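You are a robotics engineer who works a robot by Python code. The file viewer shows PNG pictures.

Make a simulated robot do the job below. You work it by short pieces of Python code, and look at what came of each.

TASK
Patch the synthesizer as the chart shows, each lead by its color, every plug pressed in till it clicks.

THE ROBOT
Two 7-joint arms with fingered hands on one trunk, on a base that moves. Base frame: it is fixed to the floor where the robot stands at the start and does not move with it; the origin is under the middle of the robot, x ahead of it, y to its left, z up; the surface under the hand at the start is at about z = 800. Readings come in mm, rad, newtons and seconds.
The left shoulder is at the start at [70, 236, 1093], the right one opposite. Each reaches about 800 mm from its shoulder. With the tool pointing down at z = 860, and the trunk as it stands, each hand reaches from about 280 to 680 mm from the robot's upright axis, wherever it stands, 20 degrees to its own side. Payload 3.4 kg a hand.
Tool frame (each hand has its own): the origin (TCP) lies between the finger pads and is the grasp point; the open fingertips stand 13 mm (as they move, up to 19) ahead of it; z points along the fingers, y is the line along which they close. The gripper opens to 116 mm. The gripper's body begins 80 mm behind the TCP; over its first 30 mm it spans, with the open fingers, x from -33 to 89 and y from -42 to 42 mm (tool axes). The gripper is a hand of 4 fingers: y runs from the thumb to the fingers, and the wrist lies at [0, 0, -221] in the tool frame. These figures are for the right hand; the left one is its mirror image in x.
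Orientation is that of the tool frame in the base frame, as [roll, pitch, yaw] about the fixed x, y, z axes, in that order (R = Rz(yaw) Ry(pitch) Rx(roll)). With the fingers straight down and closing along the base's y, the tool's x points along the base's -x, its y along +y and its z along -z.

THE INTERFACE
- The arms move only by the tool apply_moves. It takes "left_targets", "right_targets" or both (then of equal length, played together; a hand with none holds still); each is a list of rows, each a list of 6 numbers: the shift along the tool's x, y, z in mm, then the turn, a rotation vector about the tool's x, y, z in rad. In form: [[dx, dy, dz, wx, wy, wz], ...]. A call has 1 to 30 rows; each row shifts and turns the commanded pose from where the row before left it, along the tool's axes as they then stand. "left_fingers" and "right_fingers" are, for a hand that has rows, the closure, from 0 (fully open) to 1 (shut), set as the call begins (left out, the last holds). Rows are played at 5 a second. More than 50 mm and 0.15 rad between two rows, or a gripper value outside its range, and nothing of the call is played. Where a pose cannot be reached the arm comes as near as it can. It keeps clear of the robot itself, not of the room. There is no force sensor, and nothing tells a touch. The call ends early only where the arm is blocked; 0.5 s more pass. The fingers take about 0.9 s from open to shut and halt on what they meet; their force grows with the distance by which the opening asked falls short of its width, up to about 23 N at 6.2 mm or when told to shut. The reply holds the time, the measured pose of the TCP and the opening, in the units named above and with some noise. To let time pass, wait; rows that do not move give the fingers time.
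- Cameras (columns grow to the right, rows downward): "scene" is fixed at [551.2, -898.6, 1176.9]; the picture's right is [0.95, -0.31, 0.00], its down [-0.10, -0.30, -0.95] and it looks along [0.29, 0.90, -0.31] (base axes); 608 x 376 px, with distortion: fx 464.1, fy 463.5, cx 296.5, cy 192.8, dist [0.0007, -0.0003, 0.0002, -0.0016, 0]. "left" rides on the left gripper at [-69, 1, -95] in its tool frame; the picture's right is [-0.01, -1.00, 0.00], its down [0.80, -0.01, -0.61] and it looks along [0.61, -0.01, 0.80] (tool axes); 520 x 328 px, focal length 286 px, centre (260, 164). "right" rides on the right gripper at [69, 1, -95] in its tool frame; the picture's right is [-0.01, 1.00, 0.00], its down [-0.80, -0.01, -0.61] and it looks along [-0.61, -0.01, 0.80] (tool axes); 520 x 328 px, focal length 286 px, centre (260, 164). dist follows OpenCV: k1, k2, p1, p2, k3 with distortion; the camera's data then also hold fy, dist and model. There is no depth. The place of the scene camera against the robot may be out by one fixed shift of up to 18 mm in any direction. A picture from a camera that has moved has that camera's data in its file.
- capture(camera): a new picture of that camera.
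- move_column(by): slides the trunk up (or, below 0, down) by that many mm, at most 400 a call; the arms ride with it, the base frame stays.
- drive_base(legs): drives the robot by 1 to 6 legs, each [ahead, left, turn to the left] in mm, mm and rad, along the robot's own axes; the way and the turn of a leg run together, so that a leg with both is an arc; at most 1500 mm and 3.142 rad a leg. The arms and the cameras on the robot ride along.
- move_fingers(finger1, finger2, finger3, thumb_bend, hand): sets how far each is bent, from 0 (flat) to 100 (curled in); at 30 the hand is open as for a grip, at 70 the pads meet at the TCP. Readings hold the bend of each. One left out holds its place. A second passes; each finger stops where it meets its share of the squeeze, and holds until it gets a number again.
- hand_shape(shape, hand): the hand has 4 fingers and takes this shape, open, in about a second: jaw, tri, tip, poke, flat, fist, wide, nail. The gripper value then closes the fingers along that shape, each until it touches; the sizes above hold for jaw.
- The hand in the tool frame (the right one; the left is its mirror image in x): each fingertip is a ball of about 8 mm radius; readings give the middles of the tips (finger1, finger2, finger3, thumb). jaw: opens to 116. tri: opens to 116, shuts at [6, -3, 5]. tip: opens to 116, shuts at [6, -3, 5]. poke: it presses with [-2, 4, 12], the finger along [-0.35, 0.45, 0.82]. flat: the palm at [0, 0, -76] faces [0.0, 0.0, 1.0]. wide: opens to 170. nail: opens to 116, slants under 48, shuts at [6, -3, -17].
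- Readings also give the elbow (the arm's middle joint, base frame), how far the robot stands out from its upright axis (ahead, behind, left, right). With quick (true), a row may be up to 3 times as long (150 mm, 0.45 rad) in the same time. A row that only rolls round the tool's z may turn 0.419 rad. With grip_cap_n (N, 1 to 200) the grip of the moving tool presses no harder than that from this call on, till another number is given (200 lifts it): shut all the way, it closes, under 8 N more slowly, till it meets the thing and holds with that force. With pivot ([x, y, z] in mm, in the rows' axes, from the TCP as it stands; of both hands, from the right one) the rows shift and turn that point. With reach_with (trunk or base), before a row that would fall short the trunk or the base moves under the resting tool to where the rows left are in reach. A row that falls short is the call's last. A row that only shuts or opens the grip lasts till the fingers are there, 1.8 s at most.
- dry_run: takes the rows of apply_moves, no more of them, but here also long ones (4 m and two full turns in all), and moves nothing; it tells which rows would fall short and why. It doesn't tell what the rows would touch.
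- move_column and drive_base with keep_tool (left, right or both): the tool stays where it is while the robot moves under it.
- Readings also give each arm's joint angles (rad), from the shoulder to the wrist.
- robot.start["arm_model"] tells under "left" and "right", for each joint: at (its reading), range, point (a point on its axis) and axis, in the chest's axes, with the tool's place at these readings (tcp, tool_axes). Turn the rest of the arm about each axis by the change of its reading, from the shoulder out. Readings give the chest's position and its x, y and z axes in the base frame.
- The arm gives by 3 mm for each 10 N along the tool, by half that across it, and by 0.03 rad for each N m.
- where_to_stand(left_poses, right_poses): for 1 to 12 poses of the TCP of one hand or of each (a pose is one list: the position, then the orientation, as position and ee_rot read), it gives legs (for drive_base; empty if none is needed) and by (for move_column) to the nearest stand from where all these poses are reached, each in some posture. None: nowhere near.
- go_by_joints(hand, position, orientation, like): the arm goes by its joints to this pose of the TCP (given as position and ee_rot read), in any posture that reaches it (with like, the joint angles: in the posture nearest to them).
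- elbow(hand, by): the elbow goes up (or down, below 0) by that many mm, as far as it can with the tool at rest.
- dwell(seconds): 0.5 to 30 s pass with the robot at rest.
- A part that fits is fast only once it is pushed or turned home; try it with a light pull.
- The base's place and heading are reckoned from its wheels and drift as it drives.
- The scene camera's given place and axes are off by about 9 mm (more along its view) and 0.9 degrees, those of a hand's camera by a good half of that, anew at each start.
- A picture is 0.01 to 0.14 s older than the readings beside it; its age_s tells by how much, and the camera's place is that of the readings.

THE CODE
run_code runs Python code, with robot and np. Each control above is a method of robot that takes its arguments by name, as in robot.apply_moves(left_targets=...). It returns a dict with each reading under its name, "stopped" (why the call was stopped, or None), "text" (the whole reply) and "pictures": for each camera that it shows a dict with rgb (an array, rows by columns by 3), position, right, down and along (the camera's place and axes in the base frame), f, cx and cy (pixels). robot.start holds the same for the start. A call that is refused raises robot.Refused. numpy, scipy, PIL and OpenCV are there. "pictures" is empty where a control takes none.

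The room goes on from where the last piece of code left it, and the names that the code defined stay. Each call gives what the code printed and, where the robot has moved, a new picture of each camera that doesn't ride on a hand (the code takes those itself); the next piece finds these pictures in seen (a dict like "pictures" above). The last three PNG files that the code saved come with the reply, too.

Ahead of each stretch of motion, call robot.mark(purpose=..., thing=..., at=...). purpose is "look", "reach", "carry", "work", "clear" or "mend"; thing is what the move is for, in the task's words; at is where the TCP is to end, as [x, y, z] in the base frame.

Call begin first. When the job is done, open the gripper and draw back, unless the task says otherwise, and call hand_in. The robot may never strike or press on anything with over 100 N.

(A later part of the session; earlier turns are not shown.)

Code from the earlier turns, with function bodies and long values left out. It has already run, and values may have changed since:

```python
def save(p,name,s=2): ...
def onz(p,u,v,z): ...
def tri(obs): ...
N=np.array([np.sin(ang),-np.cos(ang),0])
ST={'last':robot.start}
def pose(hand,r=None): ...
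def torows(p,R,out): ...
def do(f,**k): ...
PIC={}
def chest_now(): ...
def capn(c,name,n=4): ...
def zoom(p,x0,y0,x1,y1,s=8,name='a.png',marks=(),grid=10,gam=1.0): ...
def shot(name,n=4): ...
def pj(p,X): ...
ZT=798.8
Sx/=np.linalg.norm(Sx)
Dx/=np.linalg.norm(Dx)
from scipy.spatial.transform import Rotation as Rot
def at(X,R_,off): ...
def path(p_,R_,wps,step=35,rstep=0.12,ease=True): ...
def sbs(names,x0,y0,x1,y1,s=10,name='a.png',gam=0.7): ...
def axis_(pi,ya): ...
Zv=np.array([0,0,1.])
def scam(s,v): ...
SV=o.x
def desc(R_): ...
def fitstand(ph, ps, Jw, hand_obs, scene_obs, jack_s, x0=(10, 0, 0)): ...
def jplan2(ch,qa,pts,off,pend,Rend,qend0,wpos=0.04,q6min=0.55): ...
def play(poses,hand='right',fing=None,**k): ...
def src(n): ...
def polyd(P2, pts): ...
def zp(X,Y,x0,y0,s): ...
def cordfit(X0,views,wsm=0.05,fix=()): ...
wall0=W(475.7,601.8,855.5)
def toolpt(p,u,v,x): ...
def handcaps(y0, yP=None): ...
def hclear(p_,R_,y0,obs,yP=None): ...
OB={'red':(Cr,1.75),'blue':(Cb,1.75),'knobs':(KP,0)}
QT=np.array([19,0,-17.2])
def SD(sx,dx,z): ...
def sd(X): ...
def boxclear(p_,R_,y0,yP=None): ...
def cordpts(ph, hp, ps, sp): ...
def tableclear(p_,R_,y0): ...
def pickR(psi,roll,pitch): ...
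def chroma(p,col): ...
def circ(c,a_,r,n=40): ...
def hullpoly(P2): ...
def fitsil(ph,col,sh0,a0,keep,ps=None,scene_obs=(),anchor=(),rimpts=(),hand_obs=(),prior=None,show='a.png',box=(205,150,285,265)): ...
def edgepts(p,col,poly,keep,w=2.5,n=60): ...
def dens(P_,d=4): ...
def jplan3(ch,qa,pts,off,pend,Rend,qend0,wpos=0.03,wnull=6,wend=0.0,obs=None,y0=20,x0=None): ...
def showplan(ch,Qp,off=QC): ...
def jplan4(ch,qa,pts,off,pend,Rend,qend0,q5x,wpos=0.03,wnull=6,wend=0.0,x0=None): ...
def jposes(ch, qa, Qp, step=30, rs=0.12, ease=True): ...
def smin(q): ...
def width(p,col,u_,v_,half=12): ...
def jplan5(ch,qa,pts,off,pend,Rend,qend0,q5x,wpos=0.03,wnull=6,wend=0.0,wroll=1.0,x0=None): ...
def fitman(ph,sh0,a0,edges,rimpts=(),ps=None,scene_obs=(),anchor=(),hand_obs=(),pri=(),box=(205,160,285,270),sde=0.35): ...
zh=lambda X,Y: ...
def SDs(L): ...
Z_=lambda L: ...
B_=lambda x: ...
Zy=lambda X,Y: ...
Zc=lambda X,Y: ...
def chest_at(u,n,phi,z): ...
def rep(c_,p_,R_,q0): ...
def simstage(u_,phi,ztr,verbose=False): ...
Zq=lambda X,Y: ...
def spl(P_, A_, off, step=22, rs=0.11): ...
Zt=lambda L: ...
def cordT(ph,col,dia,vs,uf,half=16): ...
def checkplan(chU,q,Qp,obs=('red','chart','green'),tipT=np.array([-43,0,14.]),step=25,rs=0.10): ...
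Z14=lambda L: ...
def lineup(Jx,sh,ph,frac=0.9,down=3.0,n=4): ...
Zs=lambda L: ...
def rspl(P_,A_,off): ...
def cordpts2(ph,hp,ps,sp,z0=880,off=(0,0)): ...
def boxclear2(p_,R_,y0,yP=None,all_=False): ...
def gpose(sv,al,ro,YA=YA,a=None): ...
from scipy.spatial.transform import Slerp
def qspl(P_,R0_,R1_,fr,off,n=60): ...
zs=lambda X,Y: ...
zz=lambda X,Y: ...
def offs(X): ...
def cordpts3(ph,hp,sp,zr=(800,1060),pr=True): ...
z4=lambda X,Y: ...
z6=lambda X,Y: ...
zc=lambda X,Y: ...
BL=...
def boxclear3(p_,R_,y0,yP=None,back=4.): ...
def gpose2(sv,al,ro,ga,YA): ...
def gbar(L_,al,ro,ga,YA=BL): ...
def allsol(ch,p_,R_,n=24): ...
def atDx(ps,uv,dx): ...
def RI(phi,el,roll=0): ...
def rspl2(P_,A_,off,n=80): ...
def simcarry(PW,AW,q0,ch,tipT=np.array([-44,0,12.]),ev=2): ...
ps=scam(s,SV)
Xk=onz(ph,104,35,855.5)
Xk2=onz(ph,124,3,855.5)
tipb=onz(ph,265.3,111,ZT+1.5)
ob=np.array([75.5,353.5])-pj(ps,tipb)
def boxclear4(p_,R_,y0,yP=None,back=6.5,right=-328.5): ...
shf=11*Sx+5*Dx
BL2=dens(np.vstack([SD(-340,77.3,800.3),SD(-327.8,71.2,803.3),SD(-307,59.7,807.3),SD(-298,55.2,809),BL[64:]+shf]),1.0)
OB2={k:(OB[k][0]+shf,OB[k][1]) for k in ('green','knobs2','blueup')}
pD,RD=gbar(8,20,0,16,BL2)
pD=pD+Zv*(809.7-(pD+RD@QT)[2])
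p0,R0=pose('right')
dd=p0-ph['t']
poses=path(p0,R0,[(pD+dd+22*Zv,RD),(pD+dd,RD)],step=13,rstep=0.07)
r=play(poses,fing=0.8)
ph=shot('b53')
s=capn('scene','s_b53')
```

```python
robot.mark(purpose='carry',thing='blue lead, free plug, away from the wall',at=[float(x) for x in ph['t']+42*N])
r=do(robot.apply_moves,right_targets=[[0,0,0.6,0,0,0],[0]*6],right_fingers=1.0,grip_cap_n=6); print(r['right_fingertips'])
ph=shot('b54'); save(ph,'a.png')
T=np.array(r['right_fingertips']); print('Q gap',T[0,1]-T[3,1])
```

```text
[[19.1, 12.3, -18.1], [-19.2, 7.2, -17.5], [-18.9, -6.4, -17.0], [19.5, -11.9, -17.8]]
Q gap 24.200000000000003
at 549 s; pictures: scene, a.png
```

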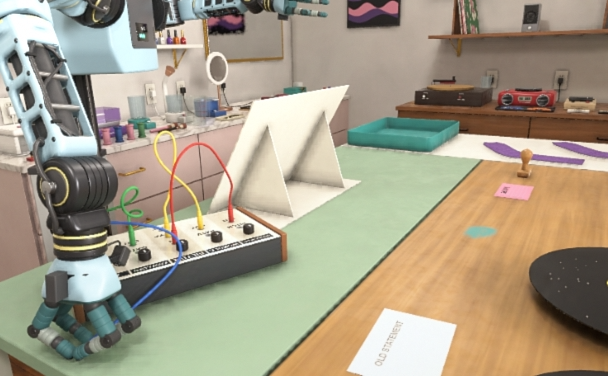

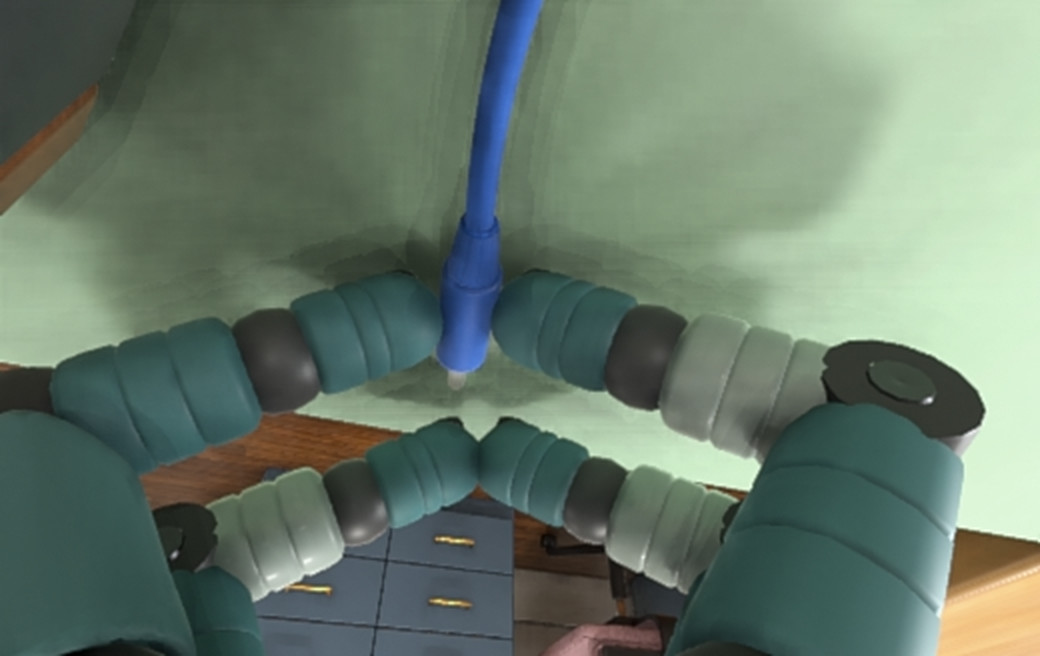

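```python
p0,R0=pose('right'); Q0=p0+R0@QT
R1=Rot.from_rotvec(-Zv*np.radians(5)).as_matrix()@R0
poses=path(p0,R0,[at(Q0+6*N+2*Zv,R0,QT),at(Q0+44*N+2*Zv,R1,QT),at(Q0+49*N+0.5*Zv,R1,QT)],step=10)
r=play(poses)
r=do(robot.apply_moves,right_targets=[[0]*6],right_fingers=0.8,grip_cap_n=10); print(r['right_fingertips'])
s=capn('scene','s_b55'); ph=shot('b55'); save(ph,'a.png'); zoom(s,0,200,220,376,4,'b.png'); print(sd(B_(QT)))
```

```text
t 550.8 None [144.2 582.9 795.8] [143.2 582.  796.2] [-0.403, 1.4, -0.353, 1.045, 1.614, -0.803, -0.141]
[[18.7, 20.1, -19.5], [-19.1, 15.5, -19.0], [-18.8, -15.8, -20.2], [18.9, -20.9, -18.4]]
zoom b.png px = 0-0.5+X/4, 200-0.5+Y/4
[-293.2  108.   808.1]
at 552 s; pictures: scene, a.png, b.png
```

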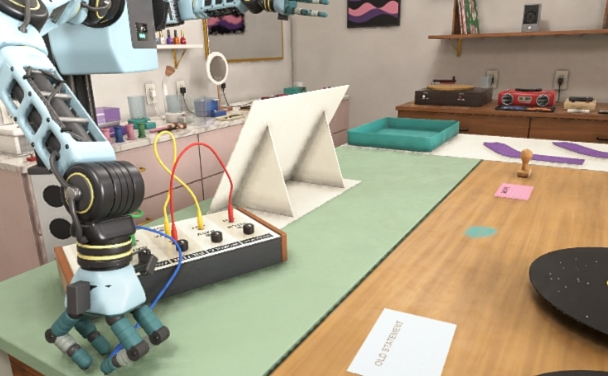

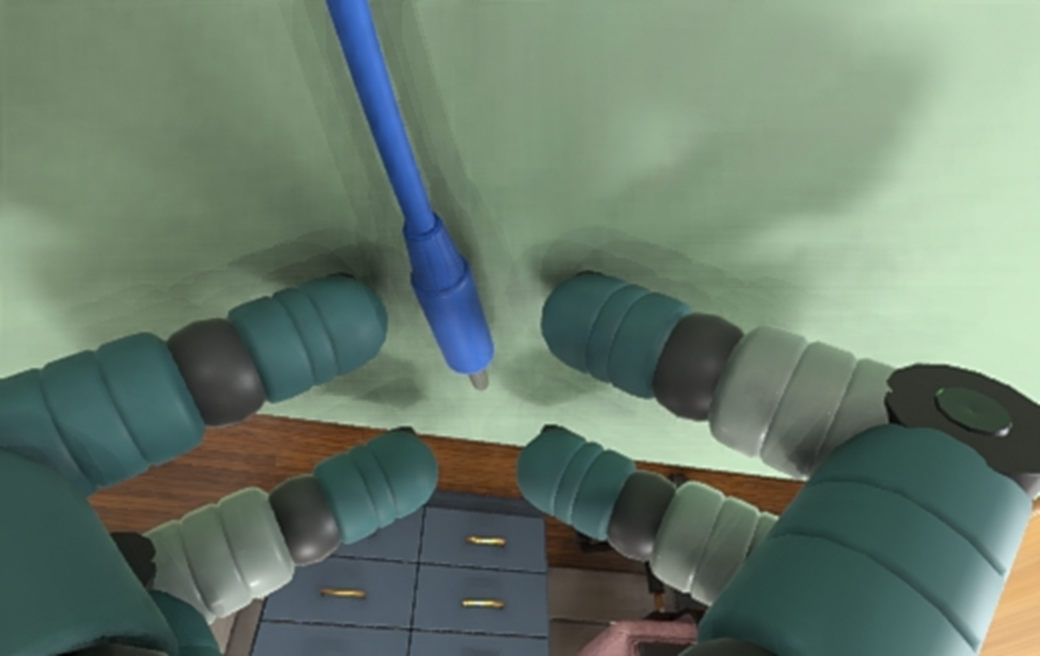

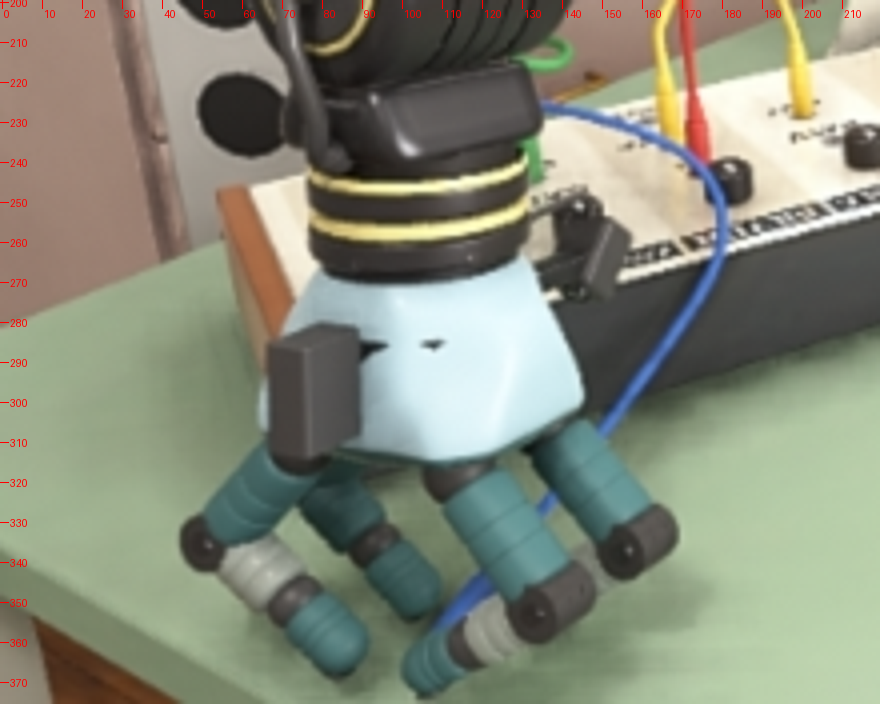

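```python
ps=scam(s,SV)
zoom(ph,160,0,270,210,4,'a.png',gam=0.8); zoom(s,95,280,175,376,9,'b.png',gam=0.8)
zz=lambda X,Y:zp(X,Y,160,0,4)
tipb=onz(ph,240.5,192,ZT+1.5); print('tip',sd(tipb),pj(ps,tipb))
cs=[(v,*width(ph,'blue',int(round(np.interp(v,[0,110],[174,210]))),v,half=16)) for v in range(5,106,10)]; print(np.round(cs,1))
cT=cordT(ph,'blue',4.0,list(range(5,106,10)),lambda v:np.interp(v,[0,110],[174,210])); print([sd(B_(x)) for x in cT])
```

```text
zoom a.png px = 160-0.5+X/4, 0-0.5+Y/4
zoom b.png px = 95-0.5+X/9, 280-0.5+Y/9
tip [-315.5  127.6  800.3] [108.02 372.76]
[[  5.  174.5  20.7]
 [ 15.  177.5  19.9]
 [ 25.  180.6  19.3]
 [ 35.  183.9  18.5]
 [ 45.  187.1  18.1]
 [ 55.  190.4  17.7]
 [ 65.  193.8  16.9]
 [ 75.  197.3  16.6]
 [ 85.  200.9  16.1]
 [ 95.  204.5  16. ]
 [105.  208.3  15.5]]
5.0 174.5 20.7 [ 66.1  -8.1 -28.6]
15.0 177.5 19.9 [ 64.   -8.1 -27.2]
25.0 180.6 19.3 [ 61.8  -8.1 -26.1]
35.0 183.9 18.5 [ 59.4  -8.1 -24.5]
45.0 187.1 18.1 [ 57.2  -7.7 -24.4]
55.0 190.4 17.7 [ 54.8  -7.4 -24.1]
65.0 193.8 16.9 [ 51.8  -7.4 -22.1]
75.0 197.3 16.6 [ 49.2  -6.9 -22.1]
85.0 200.9 16.1 [ 46.3  -6.4 -21.4]
95.0 204.5 16.0 [ 43.9  -5.6 -22.4]
105.0 208.3 15.5 [ 40.5  -5.1 -21.4]
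[array([-261.4,   70.7,  811. ]), array([-263.2,   72.1,  809.9]), array([-264.9,   73.7,  809.3]), array([-267. ,   75.4,  808.1]), array([-268.4,   77. ,  808.4]), array([-270. ,   78.8,  808.5]), array([-272.6,   81. ,  807.1]), array([-274.2,   83. ,  807.6]), array([-276.2,   85.3,  807.4]), array([-277.4,   87.3,  808.8]), array([-279.8,   90. ,  808.4])]
at 552 s; pictures: a.png, b.png
```

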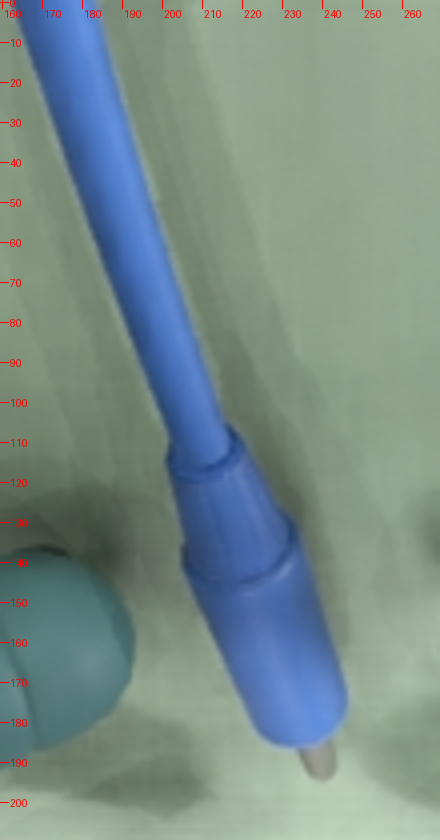

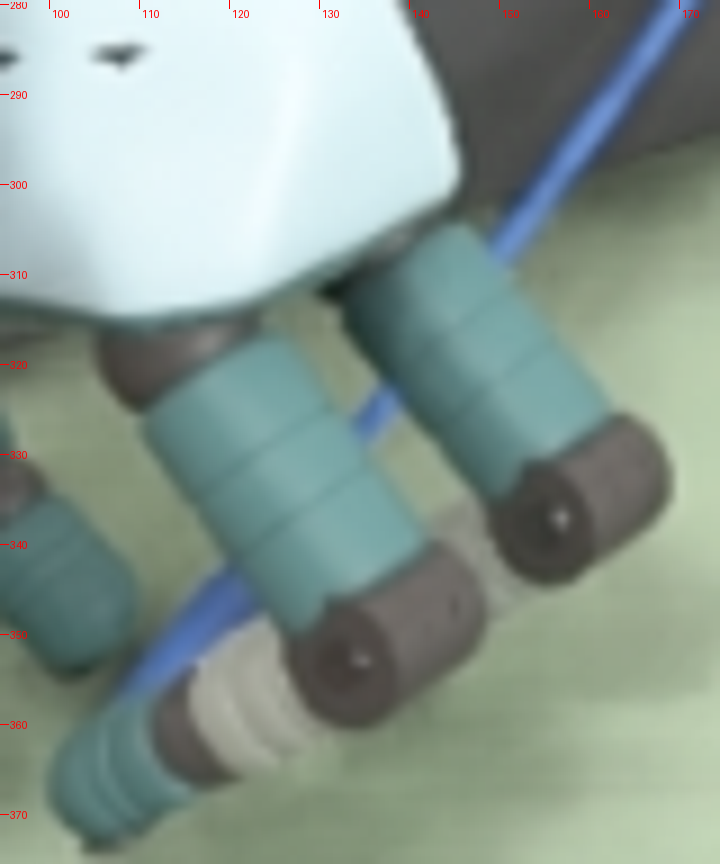

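```python
bot=onz(ph,234.3,176.3,803.3); shd=onz(ph,219.7,137,806); rl=onz(ph,210.5,112,807.5)
print(sd(tipb),sd(bot),sd(shd),sd(rl),np.linalg.norm(bot-tipb),np.linalg.norm(shd-bot),np.linalg.norm(rl-shd))
cp=[onz(ph,c[1],c[0],z) for c,z in zip(cs[::-1][1::3],(808.3,809.2,810.3,811.5))]; print([sd(x) for x in cp])
BL3=dens(np.vstack([tipb,bot,shd,rl,cp,SD(-240,50,819),SD(-215,30,833),SD(-190,15,853)]),1.0)
i0=int(np.argmin(np.linalg.norm(BL3-rl,axis=1))); print(i0)
for al in (18,21,24):
  for ga in (0,-6):
    p_,R_=gpose2(21+i0-50,al,0,ga,BL3)
    print(al,ga,sd(p_+R_@QT),desc(R_).round(0),boxclear4(p_,R_,18),tableclear(p_,R_,18),{k:(float(v[0]),v[1]) for k,v in hclear(p_,R_,18,dict(OB2,cord=(BL3[95:],2))).items()})
```

```text
[-315.5  127.6  800.3] [-305.6  117.2  803.3] [-289.8  100.2  806. ] [-282.1   92.   807.5] 14.675238090275306 23.407728211417695 11.298265878733785
[array([-277.7,   87.4,  808.3]), array([-271.4,   80.6,  809.2]), array([-265.9,   75.1,  810.3]), array([-261.1,   70.7,  811.5])]
49
18 0 [-267.9   77.2  809.9] [ -69.   80. -180.] [(12.7, 'Q-p'), (15.2, 'Q-m')] (np.float64(-0.5), 'Q+n') {'green': (30.5, 'cam'), 'knobs2': (30.1, 'cam'), 'blueup': (25.6, 'cam'), 'cord': (20.0, 'Q+d')}
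18 -6 [-267.9   77.2  809.9] [ -75.   80. -180.] [(8.9, 'Q-p'), (11.4, 'Q-m')] (np.float64(-0.5), 'Q+n') {'green': (37.3, 'cam'), 'knobs2': (35.7, 'cam'), 'blueup': (24.9, 'cam'), 'cord': (19.2, 'Q-d')}
21 0 [-267.9   77.2  809.9] [ -69.   77. -180.] [(11.8, 'Q-p'), (13.2, 'cam')] (np.float64(-0.4), 'Q+n') {'green': (30.3, 'palm'), 'knobs2': (25.4, 'cam'), 'blueup': (20.7, 'cam'), 'cord': (19.8, 'cam')}
21 -6 [-267.9   77.2  809.9] [ -75.   77. -180.] [(8.0, 'Q-p'), (10.5, 'Q-m')] (np.float64(-0.4), 'Q+n') {'green': (31.3, 'palm'), 'knobs2': (31.8, 'cam'), 'blueup': (19.8, 'cam'), 'cord': (18.9, 'cam')}
24 0 [-267.9   77.2  809.9] [-69.  74. 180.] [(8.6, 'cam'), (10.9, 'Q-p')] (np.float64(-0.2), 'Q-n') {'green': (23.2, 'palm'), 'knobs2': (21.0, 'cam'), 'blueup': (15.9, 'cam'), 'cord': (14.9, 'cam')}
24 -6 [-267.9   77.2  809.9] [ -75.   74. -180.] [(7.2, 'Q-p'), (9.7, 'Q-m')] (np.float64(-0.2), 'Q-n') {'green': (24.8, 'palm'), 'knobs2': (28.3, 'cam'), 'blueup': (14.2, 'cam'), 'cord': (13.7, 'cam')}
at 552 s; pictures: none, as the robot has not moved
```

```python
pg,Rg=gpose2(20,21,0,0,BL3); p0,R0=pose('right'); dd=p0-ph['t']; dd[2]=0
Q0=p0+R0@QT; Q1=pg+Rg@QT+dd
Rm=Slerp([0,1],Rot.from_matrix([R0,Rg]))(0.5).as_matrix()
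poses=path(p0,R0,[at((Q0+Q1)/2+4*Zv,Rm,QT),at(Q1+0.5*Zv,Rg,QT)],step=10,rstep=0.06)
robot.mark(purpose='reach',thing='blue lead, free plug',at=[float(x) for x in pg])
r=play(poses,fing=0.83)
s=capn('scene','s_b56'); ph=shot('b56'); save(ph,'a.png'); zoom(s,20,200,220,376,5,'b.png'); print(sd(B_(QT)),r['right_fingertips'])
print(((BL3[[0,14,38,49,70,85]]-ph['t'])@ph['R']).round(1),pj(ph,BL3[[0,14,38,49,70,85]]).round(1))
cT=cordT(ph,'blue',4.0,list(range(60,200,12)),lambda v:np.interp(v,[0,160,200],[228,233,236]))
```

```text
t 554.0 None [177.6 569.3 798. ] [179.1 568.2 798. ] [-0.565, 1.583, -0.417, 1.323, 1.541, -0.625, 0.126]
zoom b.png px = 20-0.5+X/5, 200-0.5+Y/5
[-268.6   77.8  810.5] [[18.8, 18.2, -16.7], [-19.7, 17.5, -18.3], [-19.2, -17.0, -18.1], [18.5, -18.3, -17.0]]
[[-45.1   1.3   8.6]
 [-32.5   1.2   2.6]
 [-10.    0.5  -5.7]
 [  0.3   0.3  -9.6]
 [ 20.    0.1 -16.8]
 [ 33.6   0.5 -23.1]] [[245.7 224.4]
 [244.2 217. ]
 [240.1 196.2]
 [237.8 184.5]
 [232.9 155. ]
 [230.  129.5]]
60.0 231.4 20.4 [ 57.7   3.4 -37. ]
72.0 230.7 19.2 [ 54.6   2.9 -35. ]
84.0 230.1 17.8 [ 50.8   2.4 -32.1]
96.0 230.0 16.6 [ 46.7   1.9 -29.4]
108.0 229.7 15.4 [ 42.    1.2 -26.3]
120.0 229.9 14.4 [ 37.    0.7 -23.6]
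132.0 230.4 13.4 [ 31.2   0.3 -20.5]
144.0 231.2 12.3 [ 24.   -0.3 -16.2]
156.0 232.3 11.5 [ 16.7  -0.6 -12.9]
168.0 234.4 11.5 [ 12.9   0.  -14.9]
180.0 236.7 11.2 [  7.1   0.5 -14.7]
192.0 239.9 15.9 [ 24.5   3.6 -39.5]
at 554 s; pictures: scene, a.png, b.png
```

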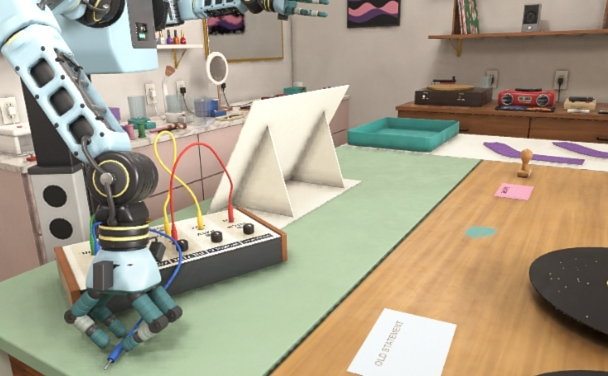

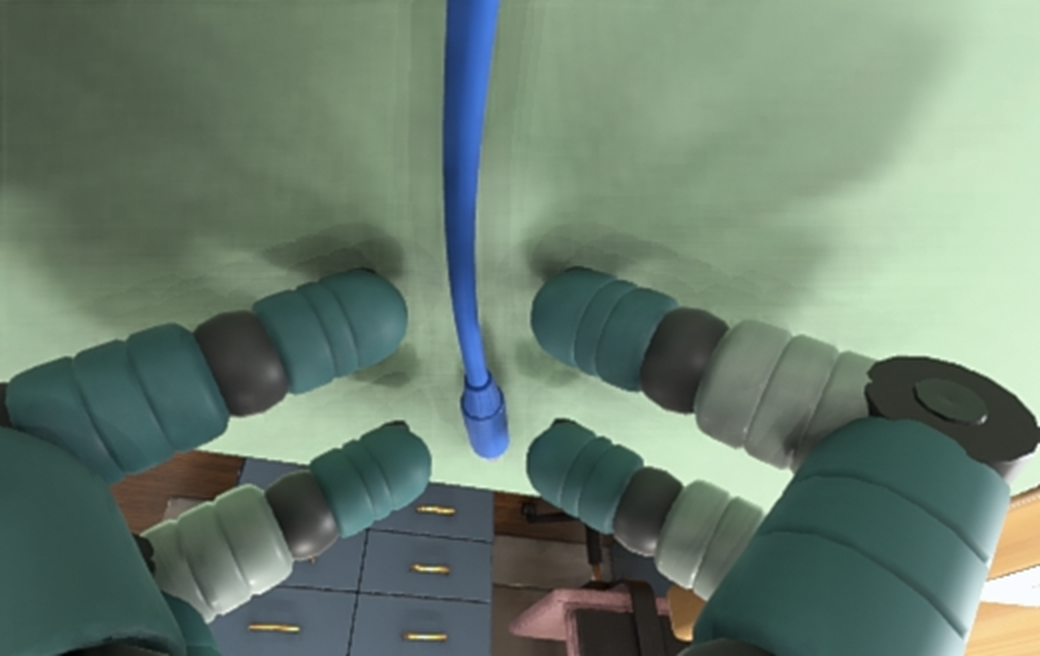

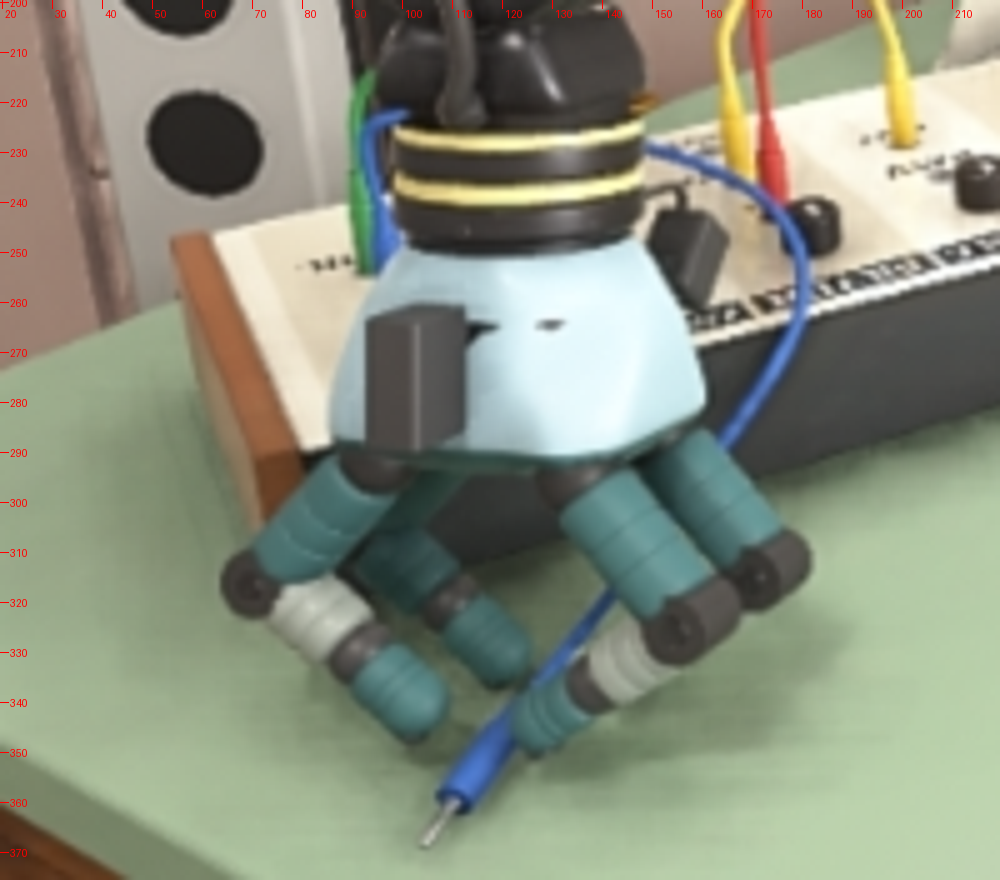

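```python
zoom(ph,215,150,270,240,10,'a.png',gam=0.8); pb=PIC['b55']; zoom(pb,195,100,255,200,9,'b.png',gam=0.8)
for v in (203,207,211,215): print(v,width(ph,'blue',243,v,half=18))
```

```text
zoom a.png px = 215-0.5+X/10, 150-0.5+Y/10
zoom b.png px = 195-0.5+X/9, 100-0.5+Y/9
203 (np.float64(241.39999999999907), np.float64(21.599999999998772))
207 (np.float64(241.74999999999903), np.float64(21.499999999998778))
211 (np.float64(242.499999999999), np.float64(20.799999999998818))
215 (np.float64(243.34999999999894), np.float64(20.499999999998835))
at 554 s; pictures: a.png, b.png
```

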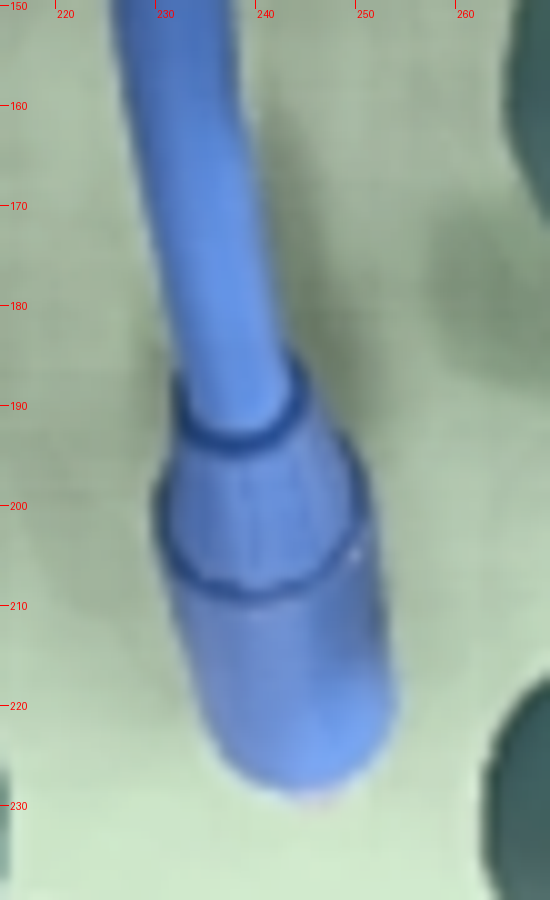

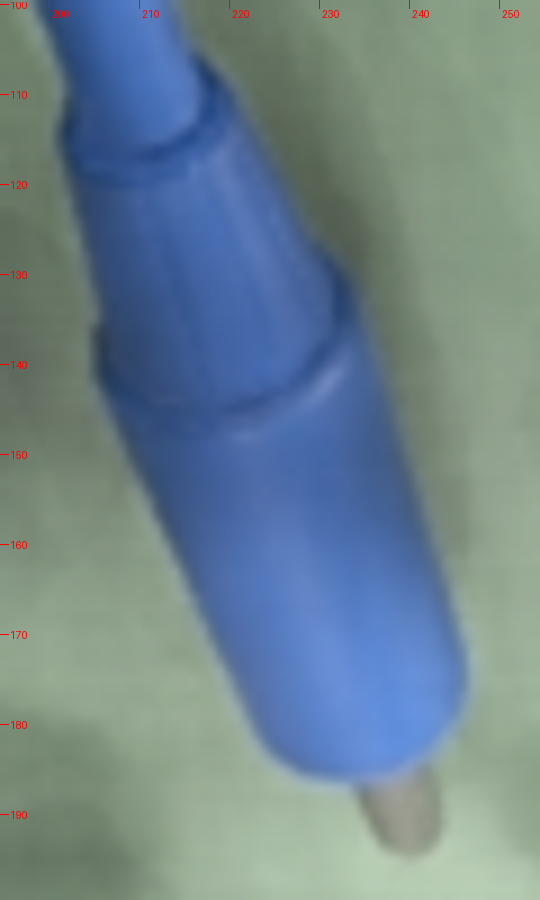

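```python
zz=lambda X,Y:zp(X,Y,215,150,10)
edges=[zz(*x) for x in [(151,510),(163,570),(176,630),(192,695),(215,755),(255,787),(305,795),(355,780),(388,742),(398,695),(388,610),(378,540),(366,475)]]
rim=[zz(*x) for x in [(155,530),(180,582),(245,607),(320,585),(362,530)]]
sh,aT=fitman(ph,[-10,0,-5],axis_(0.35,0.02),edges,rim)
X,e=tri([(ph,240.5,200),(pb,219.5,137)]); print('sh tri',sd(X),(ph['R'].T@(X-ph['t'])).round(1),e)
X,e=tri([(ph,238.2,188.3),(pb,210.3,112.3)]); print('rel tri',sd(X),(ph['R'].T@(X-ph['t'])).round(1),e)
X,e=tri([(ph,244.5,219.5),(pb,234.3,176.3)]); print('bot tri',sd(X),(ph['R'].T@(X-ph['t'])).round(1),e)
```

```text
res [ 0.9  0.4 -0.7 -1.3 -0.5  0.4  0.7 -0.3 -0.4 -0.7 -0.7 -0.1  0.8  0.7 -0.4 -0.2  0.3  0.7  0.   0. ]
sh [-9.9  0.8 -7.8] pitch 20.5+-0.5 yaw 1.3 off [0. 0.] tip [-45.5   1.7   5.5] z at P -4.4 at Q -18.6 world axis (Sx,Dx) [-38.8  41.6]
sh tri [-286.9   98.3  809.8] [ -7.6   1.2 -10.2] [array([ 0.6, -0.3]), array([-0.7,  0.4])]
rel tri [-280.    90.8  811. ] [  2.2   1.  -13.7] [array([ 0.6, -0.3]), array([-0.8,  0.4])]
bot tri [-302.1  114.7  807. ] [-28.6   1.8  -2.2] [array([ 0.5, -0.3]), array([-0.6,  0.4])]
at 554 s; pictures: none, as the robot has not moved
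```

```python
r=do(robot.apply_moves,right_targets=[[0]*6],right_fingers=1.0,grip_cap_n=10); T=np.array(r['right_fingertips']); print(T,'Q gap',T[0,1]-T[3,1])
s=capn('scene','s_b57'); ph=shot('b57'); save(ph,'a.png'); zoom(s,20,200,220,376,5,'b.png'); print(sd(B_(QT)),r['right_joint angles'])
cT=cordT(ph,'blue',3.85,list(range(60,130,12)),lambda v:np.interp(v,[0,160,200],[232,234,236]))
```

```text
[[ 19.5   9.8 -17.1]
 [-18.3   6.1 -16.1]
 [-18.5  -7.5 -16.5]
 [ 18.6  -7.1 -15.4]] Q gap 16.9
zoom b.png px = 20-0.5+X/5, 200-0.5+Y/5
[-268.6   76.8  811.1] [-0.565, 1.585, -0.417, 1.325, 1.543, -0.627, 0.124]
60.0 229.4 20.6 [ 58.6   3.3 -39.8]
72.0 229.1 19.1 [ 55.3   2.8 -37. ]
84.0 229.1 17.8 [ 51.8   2.4 -34.4]
96.0 229.2 16.5 [ 47.7   1.9 -31.5]
108.0 229.7 15.5 [ 43.4   1.5 -29.2]
120.0 230.6 15.0 [ 39.9   1.5 -28.8]
at 556 s; pictures: scene, a.png, b.png
```

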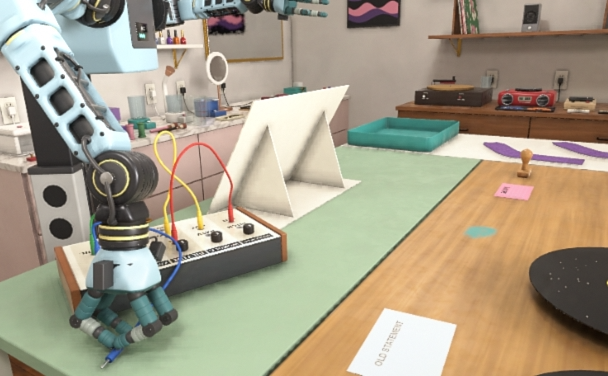

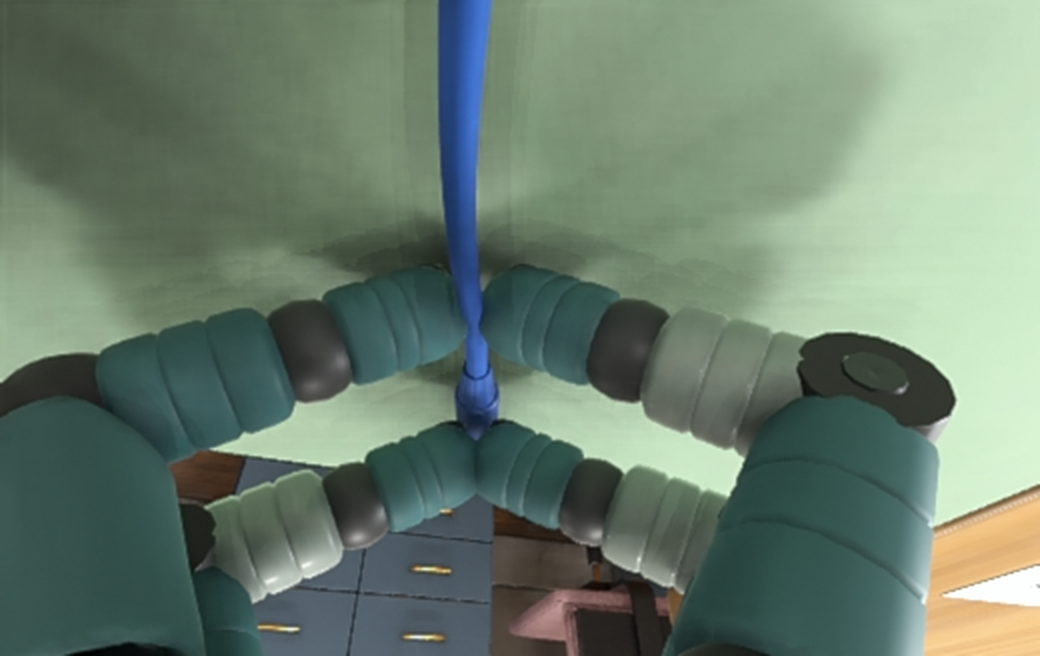

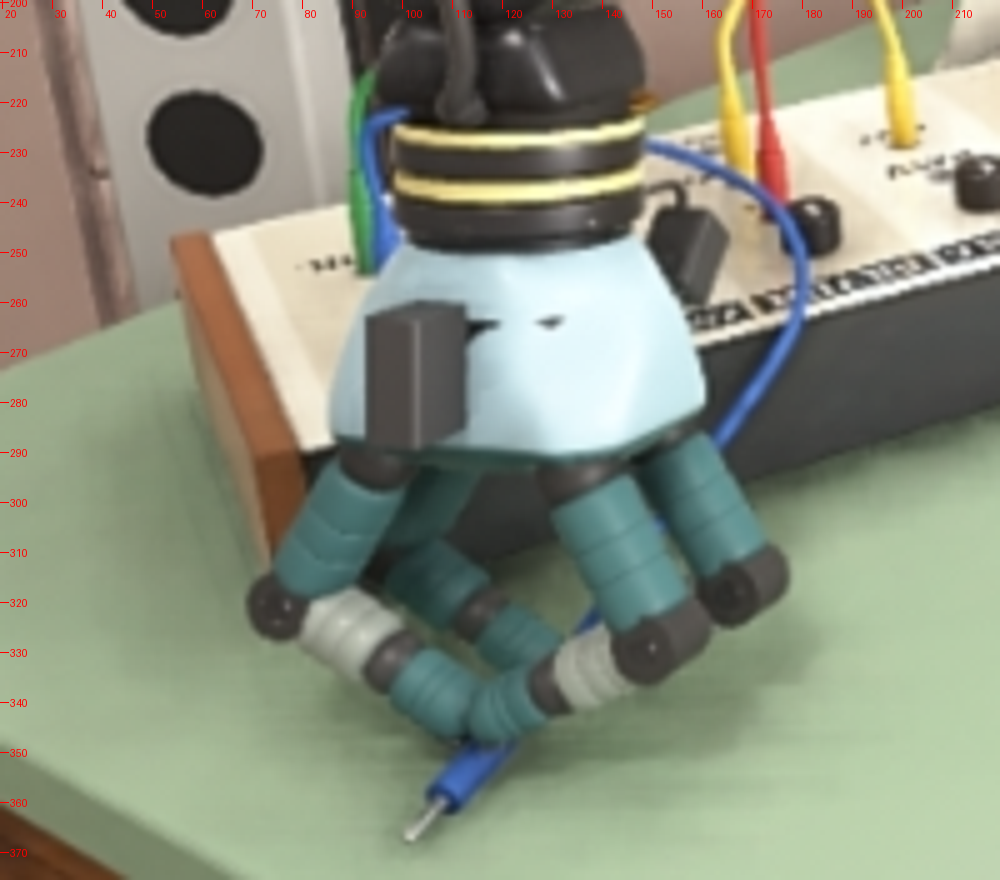

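```python
sbs(['b57','y35','y38'],210,120,260,210,7,'a.png',gam=0.6)
q=np.array(ST['last']['right_joint angles']); ch=chest_now(); chU=(ch[0]+150*Zv,ch[1])
p0,R0=pose('right'); print(desc(R0), np.degrees(Rot.from_matrix(RI(111,103).T@R0).as_rotvec()))
for k in ('green','yel','red'): OB[k+'S']=OB[k]
sh2=7*Sx+3*Dx
for k in ('green','yel'): OB[k]=(OB[k+'S'][0]+sh2,OB[k+'S'][1])
Qs0=sd(p0+R0@QT+150*Zv)
PW=[SD(*Qs0),SD(-266,46,1014),SD(-258,-10,1047),SD(-253,-78,1053),SD(-247,-138,1037),SD(-222,-184,1000),SD(-182,-181,962),SD(-163,-152,947)]
AW=[(111,103),(152,93),(202,86),(250,80),(295,66),(325,45),(338,30),(340,24)]
poses=simcarry(PW,AW,q,chU,tipT=np.array([-46,0,10.]),ev=2)
```

```text
[ -68.98   76.48 -179.86] [-0.01 -0.52  0.12]
35 0.00016250638908855543 dq [0.08 0.18 0.11 0.15 0.21 0.18 0.24] marg [0.45 0.41 1.59 0.06 0.62 0.3  0.69]
[-268.4   74.8  966. ] tip [-313.5  127.3  952.8] dtip 153 [-0.58  1.62 -0.44  1.33  1.64 -0.59  0.  ] {}
[-267.9   64.7  986.8] tip [-297.8  125.9  968.8] dtip 146 [-0.49  1.76 -0.65  1.39  2.   -0.47 -0.46] {}
[-266.9   53.2 1005.2] tip [-280.1  118.9  983.2] dtip 136 [-0.34  1.82 -0.81  1.45  2.18 -0.48 -0.86] {}
[-265.1   39.5 1020.3] tip [-261.1  105.2  995.3] dtip 123 [-0.23  1.86 -0.9   1.51  2.24 -0.52 -1.15] {}
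[-262.7   24.  1031.9] tip [-242.3   85.5 1004.3] dtip 107 [-0.17  1.9  -0.94  1.58  2.22 -0.55 -1.38] {}
[-260.2    6.9 1040.8] tip [-225.1   60.2 1011.1] dtip 87 [-0.15  1.95 -0.95  1.67  2.17 -0.57 -1.55] {}
[-257.8  -12.1 1047.6] tip [-210.9   29.7 1015.7] dtip 69 [-0.15  1.99 -0.95  1.77  2.07 -0.56 -1.68] {}
[-255.8  -32.8 1052. ] tip [-200.6   -5.  1018.3] dtip 59 [-0.17  2.04 -0.93  1.89  1.95 -0.54 -1.76] {}
[-254.3  -54.4 1053.9] tip [-194.7  -42.1 1018.3] dtip 58 [-0.23  2.1  -0.9   2.01  1.77 -0.5  -1.79] {}
[-253.1  -75.8 1053.2] tip [-193.7  -79.2 1015.4] dtip 33 [-0.31  2.14 -0.85  2.13  1.51 -0.47 -1.73] {}
[-252.1  -95.4 1050.5] tip [-197.6 -113.1 1009.4] dtip 35 [-0.37  2.14 -0.81  2.24  1.17 -0.54 -1.6 ] {'yel': (41.1, 'P-m')}
[-250.6 -113.8 1046.1] tip [-205.  -142.7 1000.8] dtip 49 [-0.41  2.08 -0.77  2.34  0.86 -0.71 -1.54] {'yel': (24.2, 'P-p')}
[-248.  -133.  1039.2] tip [-213.8 -169.   989.2] dtip 69 [-0.5   1.96 -0.71  2.42  0.59 -0.97 -1.56] {'yel': (19.7, 'P-p')}
[-242.6 -154.2 1028.4] tip [-221.  -191.5  972.7] dtip 92 [-0.65  1.71 -0.62  2.45  0.31 -1.32 -1.71] {'yel': (26.2, 'P-p')}
[-233.2 -173.3 1013.8] tip [-222.7 -205.8  952.1] dtip 107 [-0.69  1.35 -0.68  2.39 -0.09 -1.6  -2.  ] {'yel': (33.1, 'Q-p')}
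[-214.  -187.4  991.6] tip [-211.4 -210.   924.9] dtip 109 [-0.6   1.09 -0.85  2.21 -0.49 -1.7  -2.22] {}
[-182.6 -181.4  962.5] tip [-183.  -190.6  892.7] dtip 86 [-0.48  0.9  -0.97  1.94 -0.77 -1.69 -2.31] {}
[-163. -152.  947.] tip [-163.1 -153.6  876.6] dtip 45 [-0.39  0.84 -0.97  1.76 -0.84 -1.64 -2.31] {'yel': (19.2, 'Q-d')}
at 556 s; pictures: a.png
```

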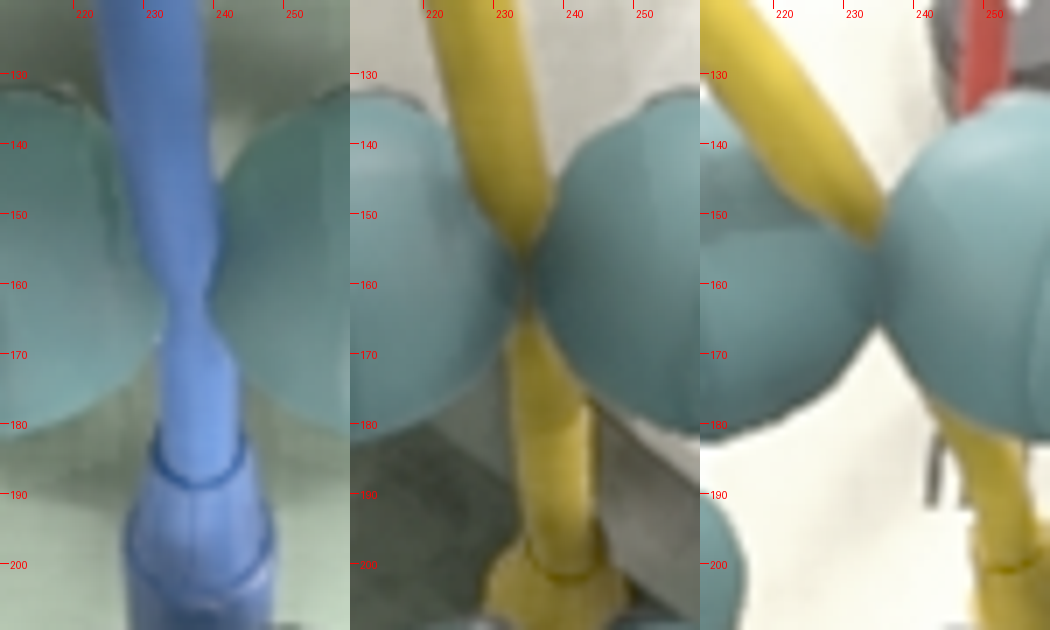

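```python
robot.mark(purpose='reach',thing='blue lead, free plug',at=[float(x) for x in p0-2.2*R0[:,2]])
r=do(robot.apply_moves,right_targets=[[0]*6,[0,0,-1.1,0,0,0],[0,0,-1.1,0,0,0]],right_fingers=0.9)
s=capn('scene','s_b58'); ph=shot('b58'); print(sd(B_(QT)),r['right_fingertips'])
r=do(robot.apply_moves,right_targets=[[0]*6],right_fingers=1.0,grip_cap_n=10); T=np.array(r['right_fingertips']); print(T,'Q gap',T[0,1]-T[3,1])
s=capn('scene','s_b59'); ph=shot('b59'); print(sd(B_(QT)))
sbs(['b57','b58','b59'],210,120,260,230,7,'a.png',gam=0.6)
```

```text
[-267.4   76.3  811.7] [[18.1, 13.4, -17.4], [-19.1, 13.5, -17.2], [-19.0, -14.5, -17.4], [19.1, -14.4, -16.5]]
[[ 18.    9.3 -16.6]
 [-19.    5.7 -16.1]
 [-18.9  -5.9 -16.7]
 [ 18.7  -7.9 -16.3]] Q gap 17.200000000000003
[-268.8   76.   812.4]
at 559 s; pictures: scene, a.png
```

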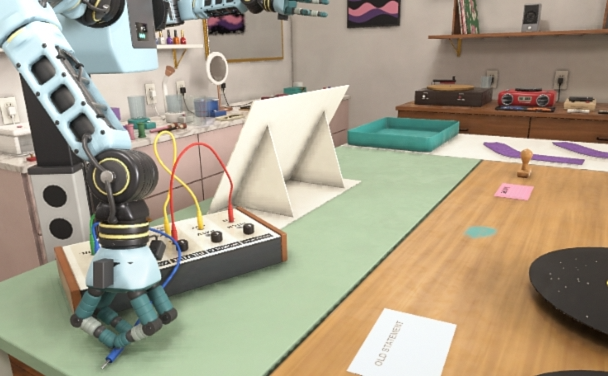

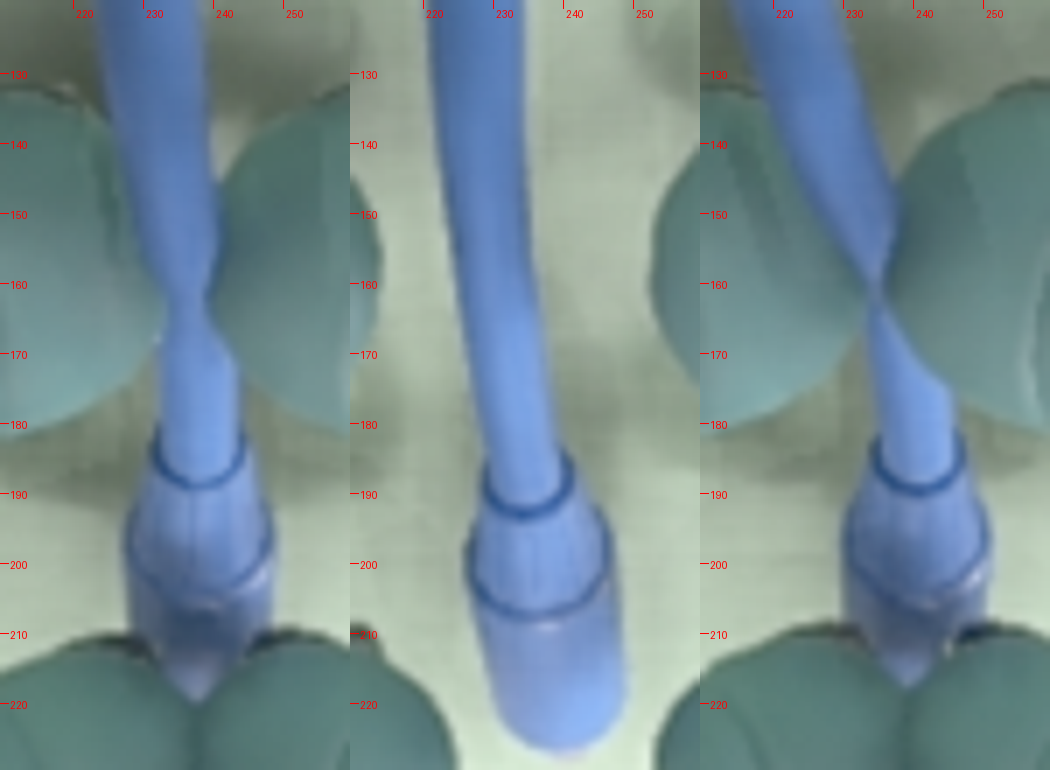

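```python
pend=at(PW[-1],RI(*AW[-1]),QT)[0]
robot.mark(purpose='carry',thing='blue lead to FILTER OUT',at=[float(x) for x in pend])
r=do(robot.move_column,by=150); T=np.array(r['right_fingertips']); print(r['stopped'],r['chest position'],'Q gap',T[0,1]-T[3,1])
s=capn('scene','s_b60'); ph=shot('b60'); save(ph,'a.png'); zoom(s,20,60,240,330,4,'b.png'); print(sd(B_(QT))); sbs(['b59','b60'],210,120,260,230,7,'c.png',gam=0.6)
```

```text
None [458.4, 374.0, 1421.6] Q gap 16.1
zoom b.png px = 20-0.5+X/4, 60-0.5+Y/4
[-267.7   75.8  961.1]
at 561 s; pictures: scene, a.png, b.png, c.png
```

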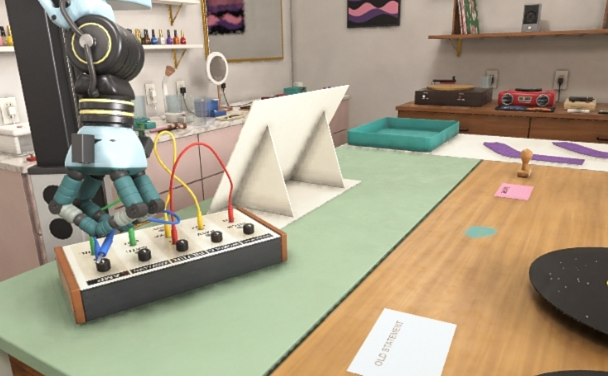

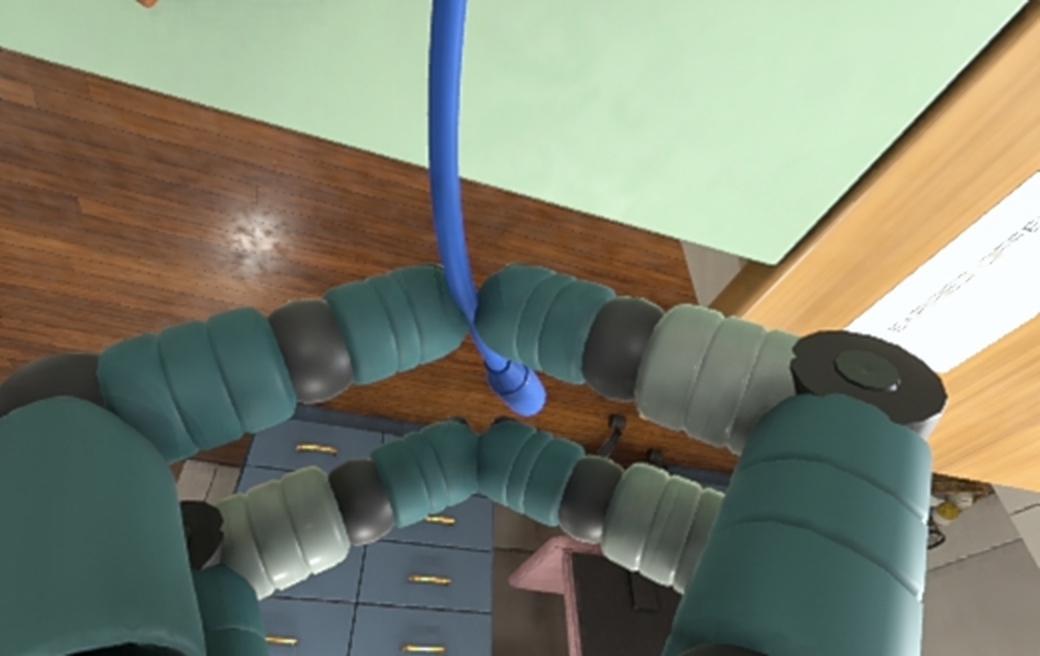

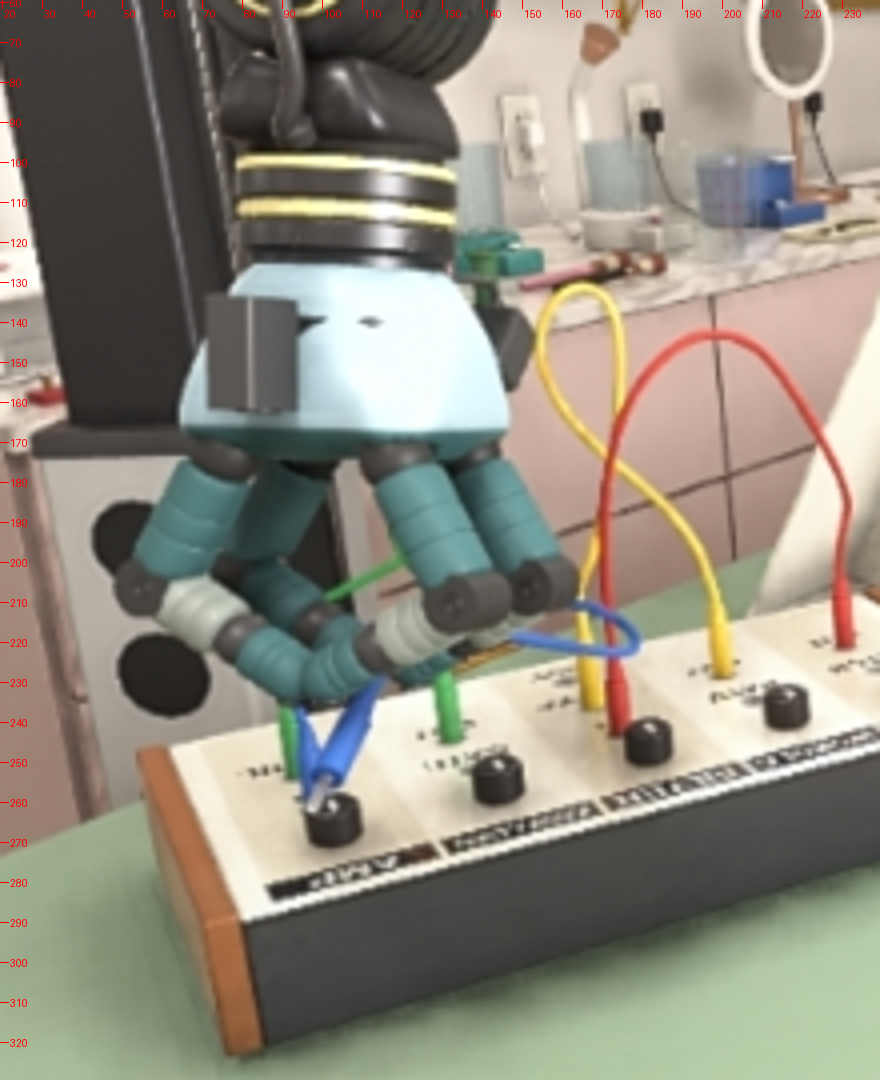

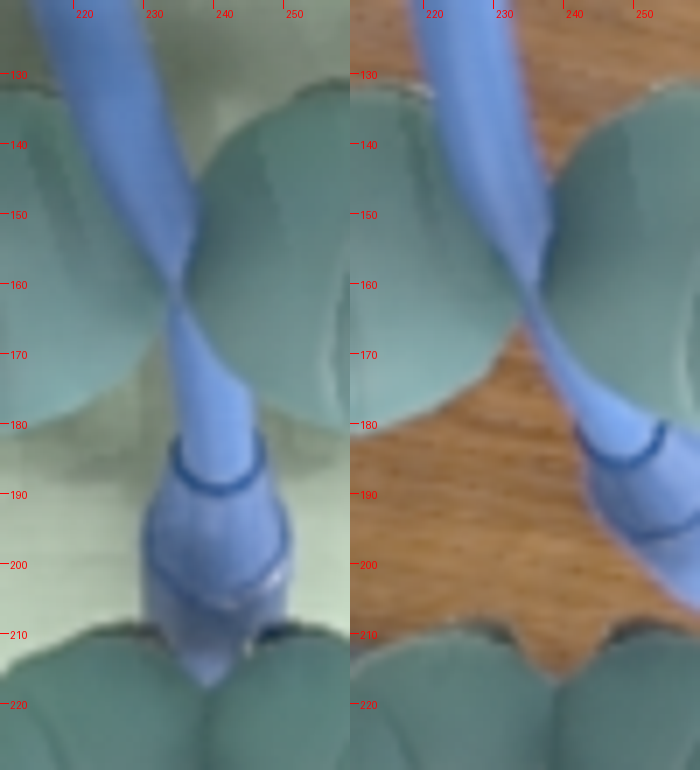

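```python
q=np.array(ST['last']['right_joint angles']); ch=chest_now(); p0,R0=pose('right')
PW[0]=p0+R0@QT; AW[0]=(111,103.5)
wps=rspl2(PW,AW,QT); k=int(np.argmin([np.linalg.norm(w[0]+w[1]@QT-PW[3]) for w in wps]))
part1=path(p0,R0,wps[1:k+1],step=26,rstep=0.125); print(len(part1))
d=robot.dry_run(right_targets=torows(p0,R0,part1))['text']; print(d)
if d.startswith('every row'):
    r=play(part1); T=np.array(r['right_fingertips']); print('Q gap',T[0,1]-T[3,1])
    s=capn('scene','s_b61'); ph=shot('b61'); save(ph,'a.png'); zoom(s,0,20,240,300,4,'b.png')
```

```text
21
every row is in reach
right fingertips at the last pose, as now bent (base frame): [[481.0, -148.0, 1053.0], [518.0, -139.0, 1048.0], [522.0, -150.0, 1048.0], [486.0, -163.0, 1053.0]]
t 566.2 None [ 293.2  432.6 1034.8] [ 292.9  431.5 1032.9] [-0.284, 2.149, -0.874, 2.154, 1.478, -0.475, -1.717]
Q gap 16.1
zoom b.png px = 0-0.5+X/4, 20-0.5+Y/4
at 566 s; pictures: scene, a.png, b.png
```

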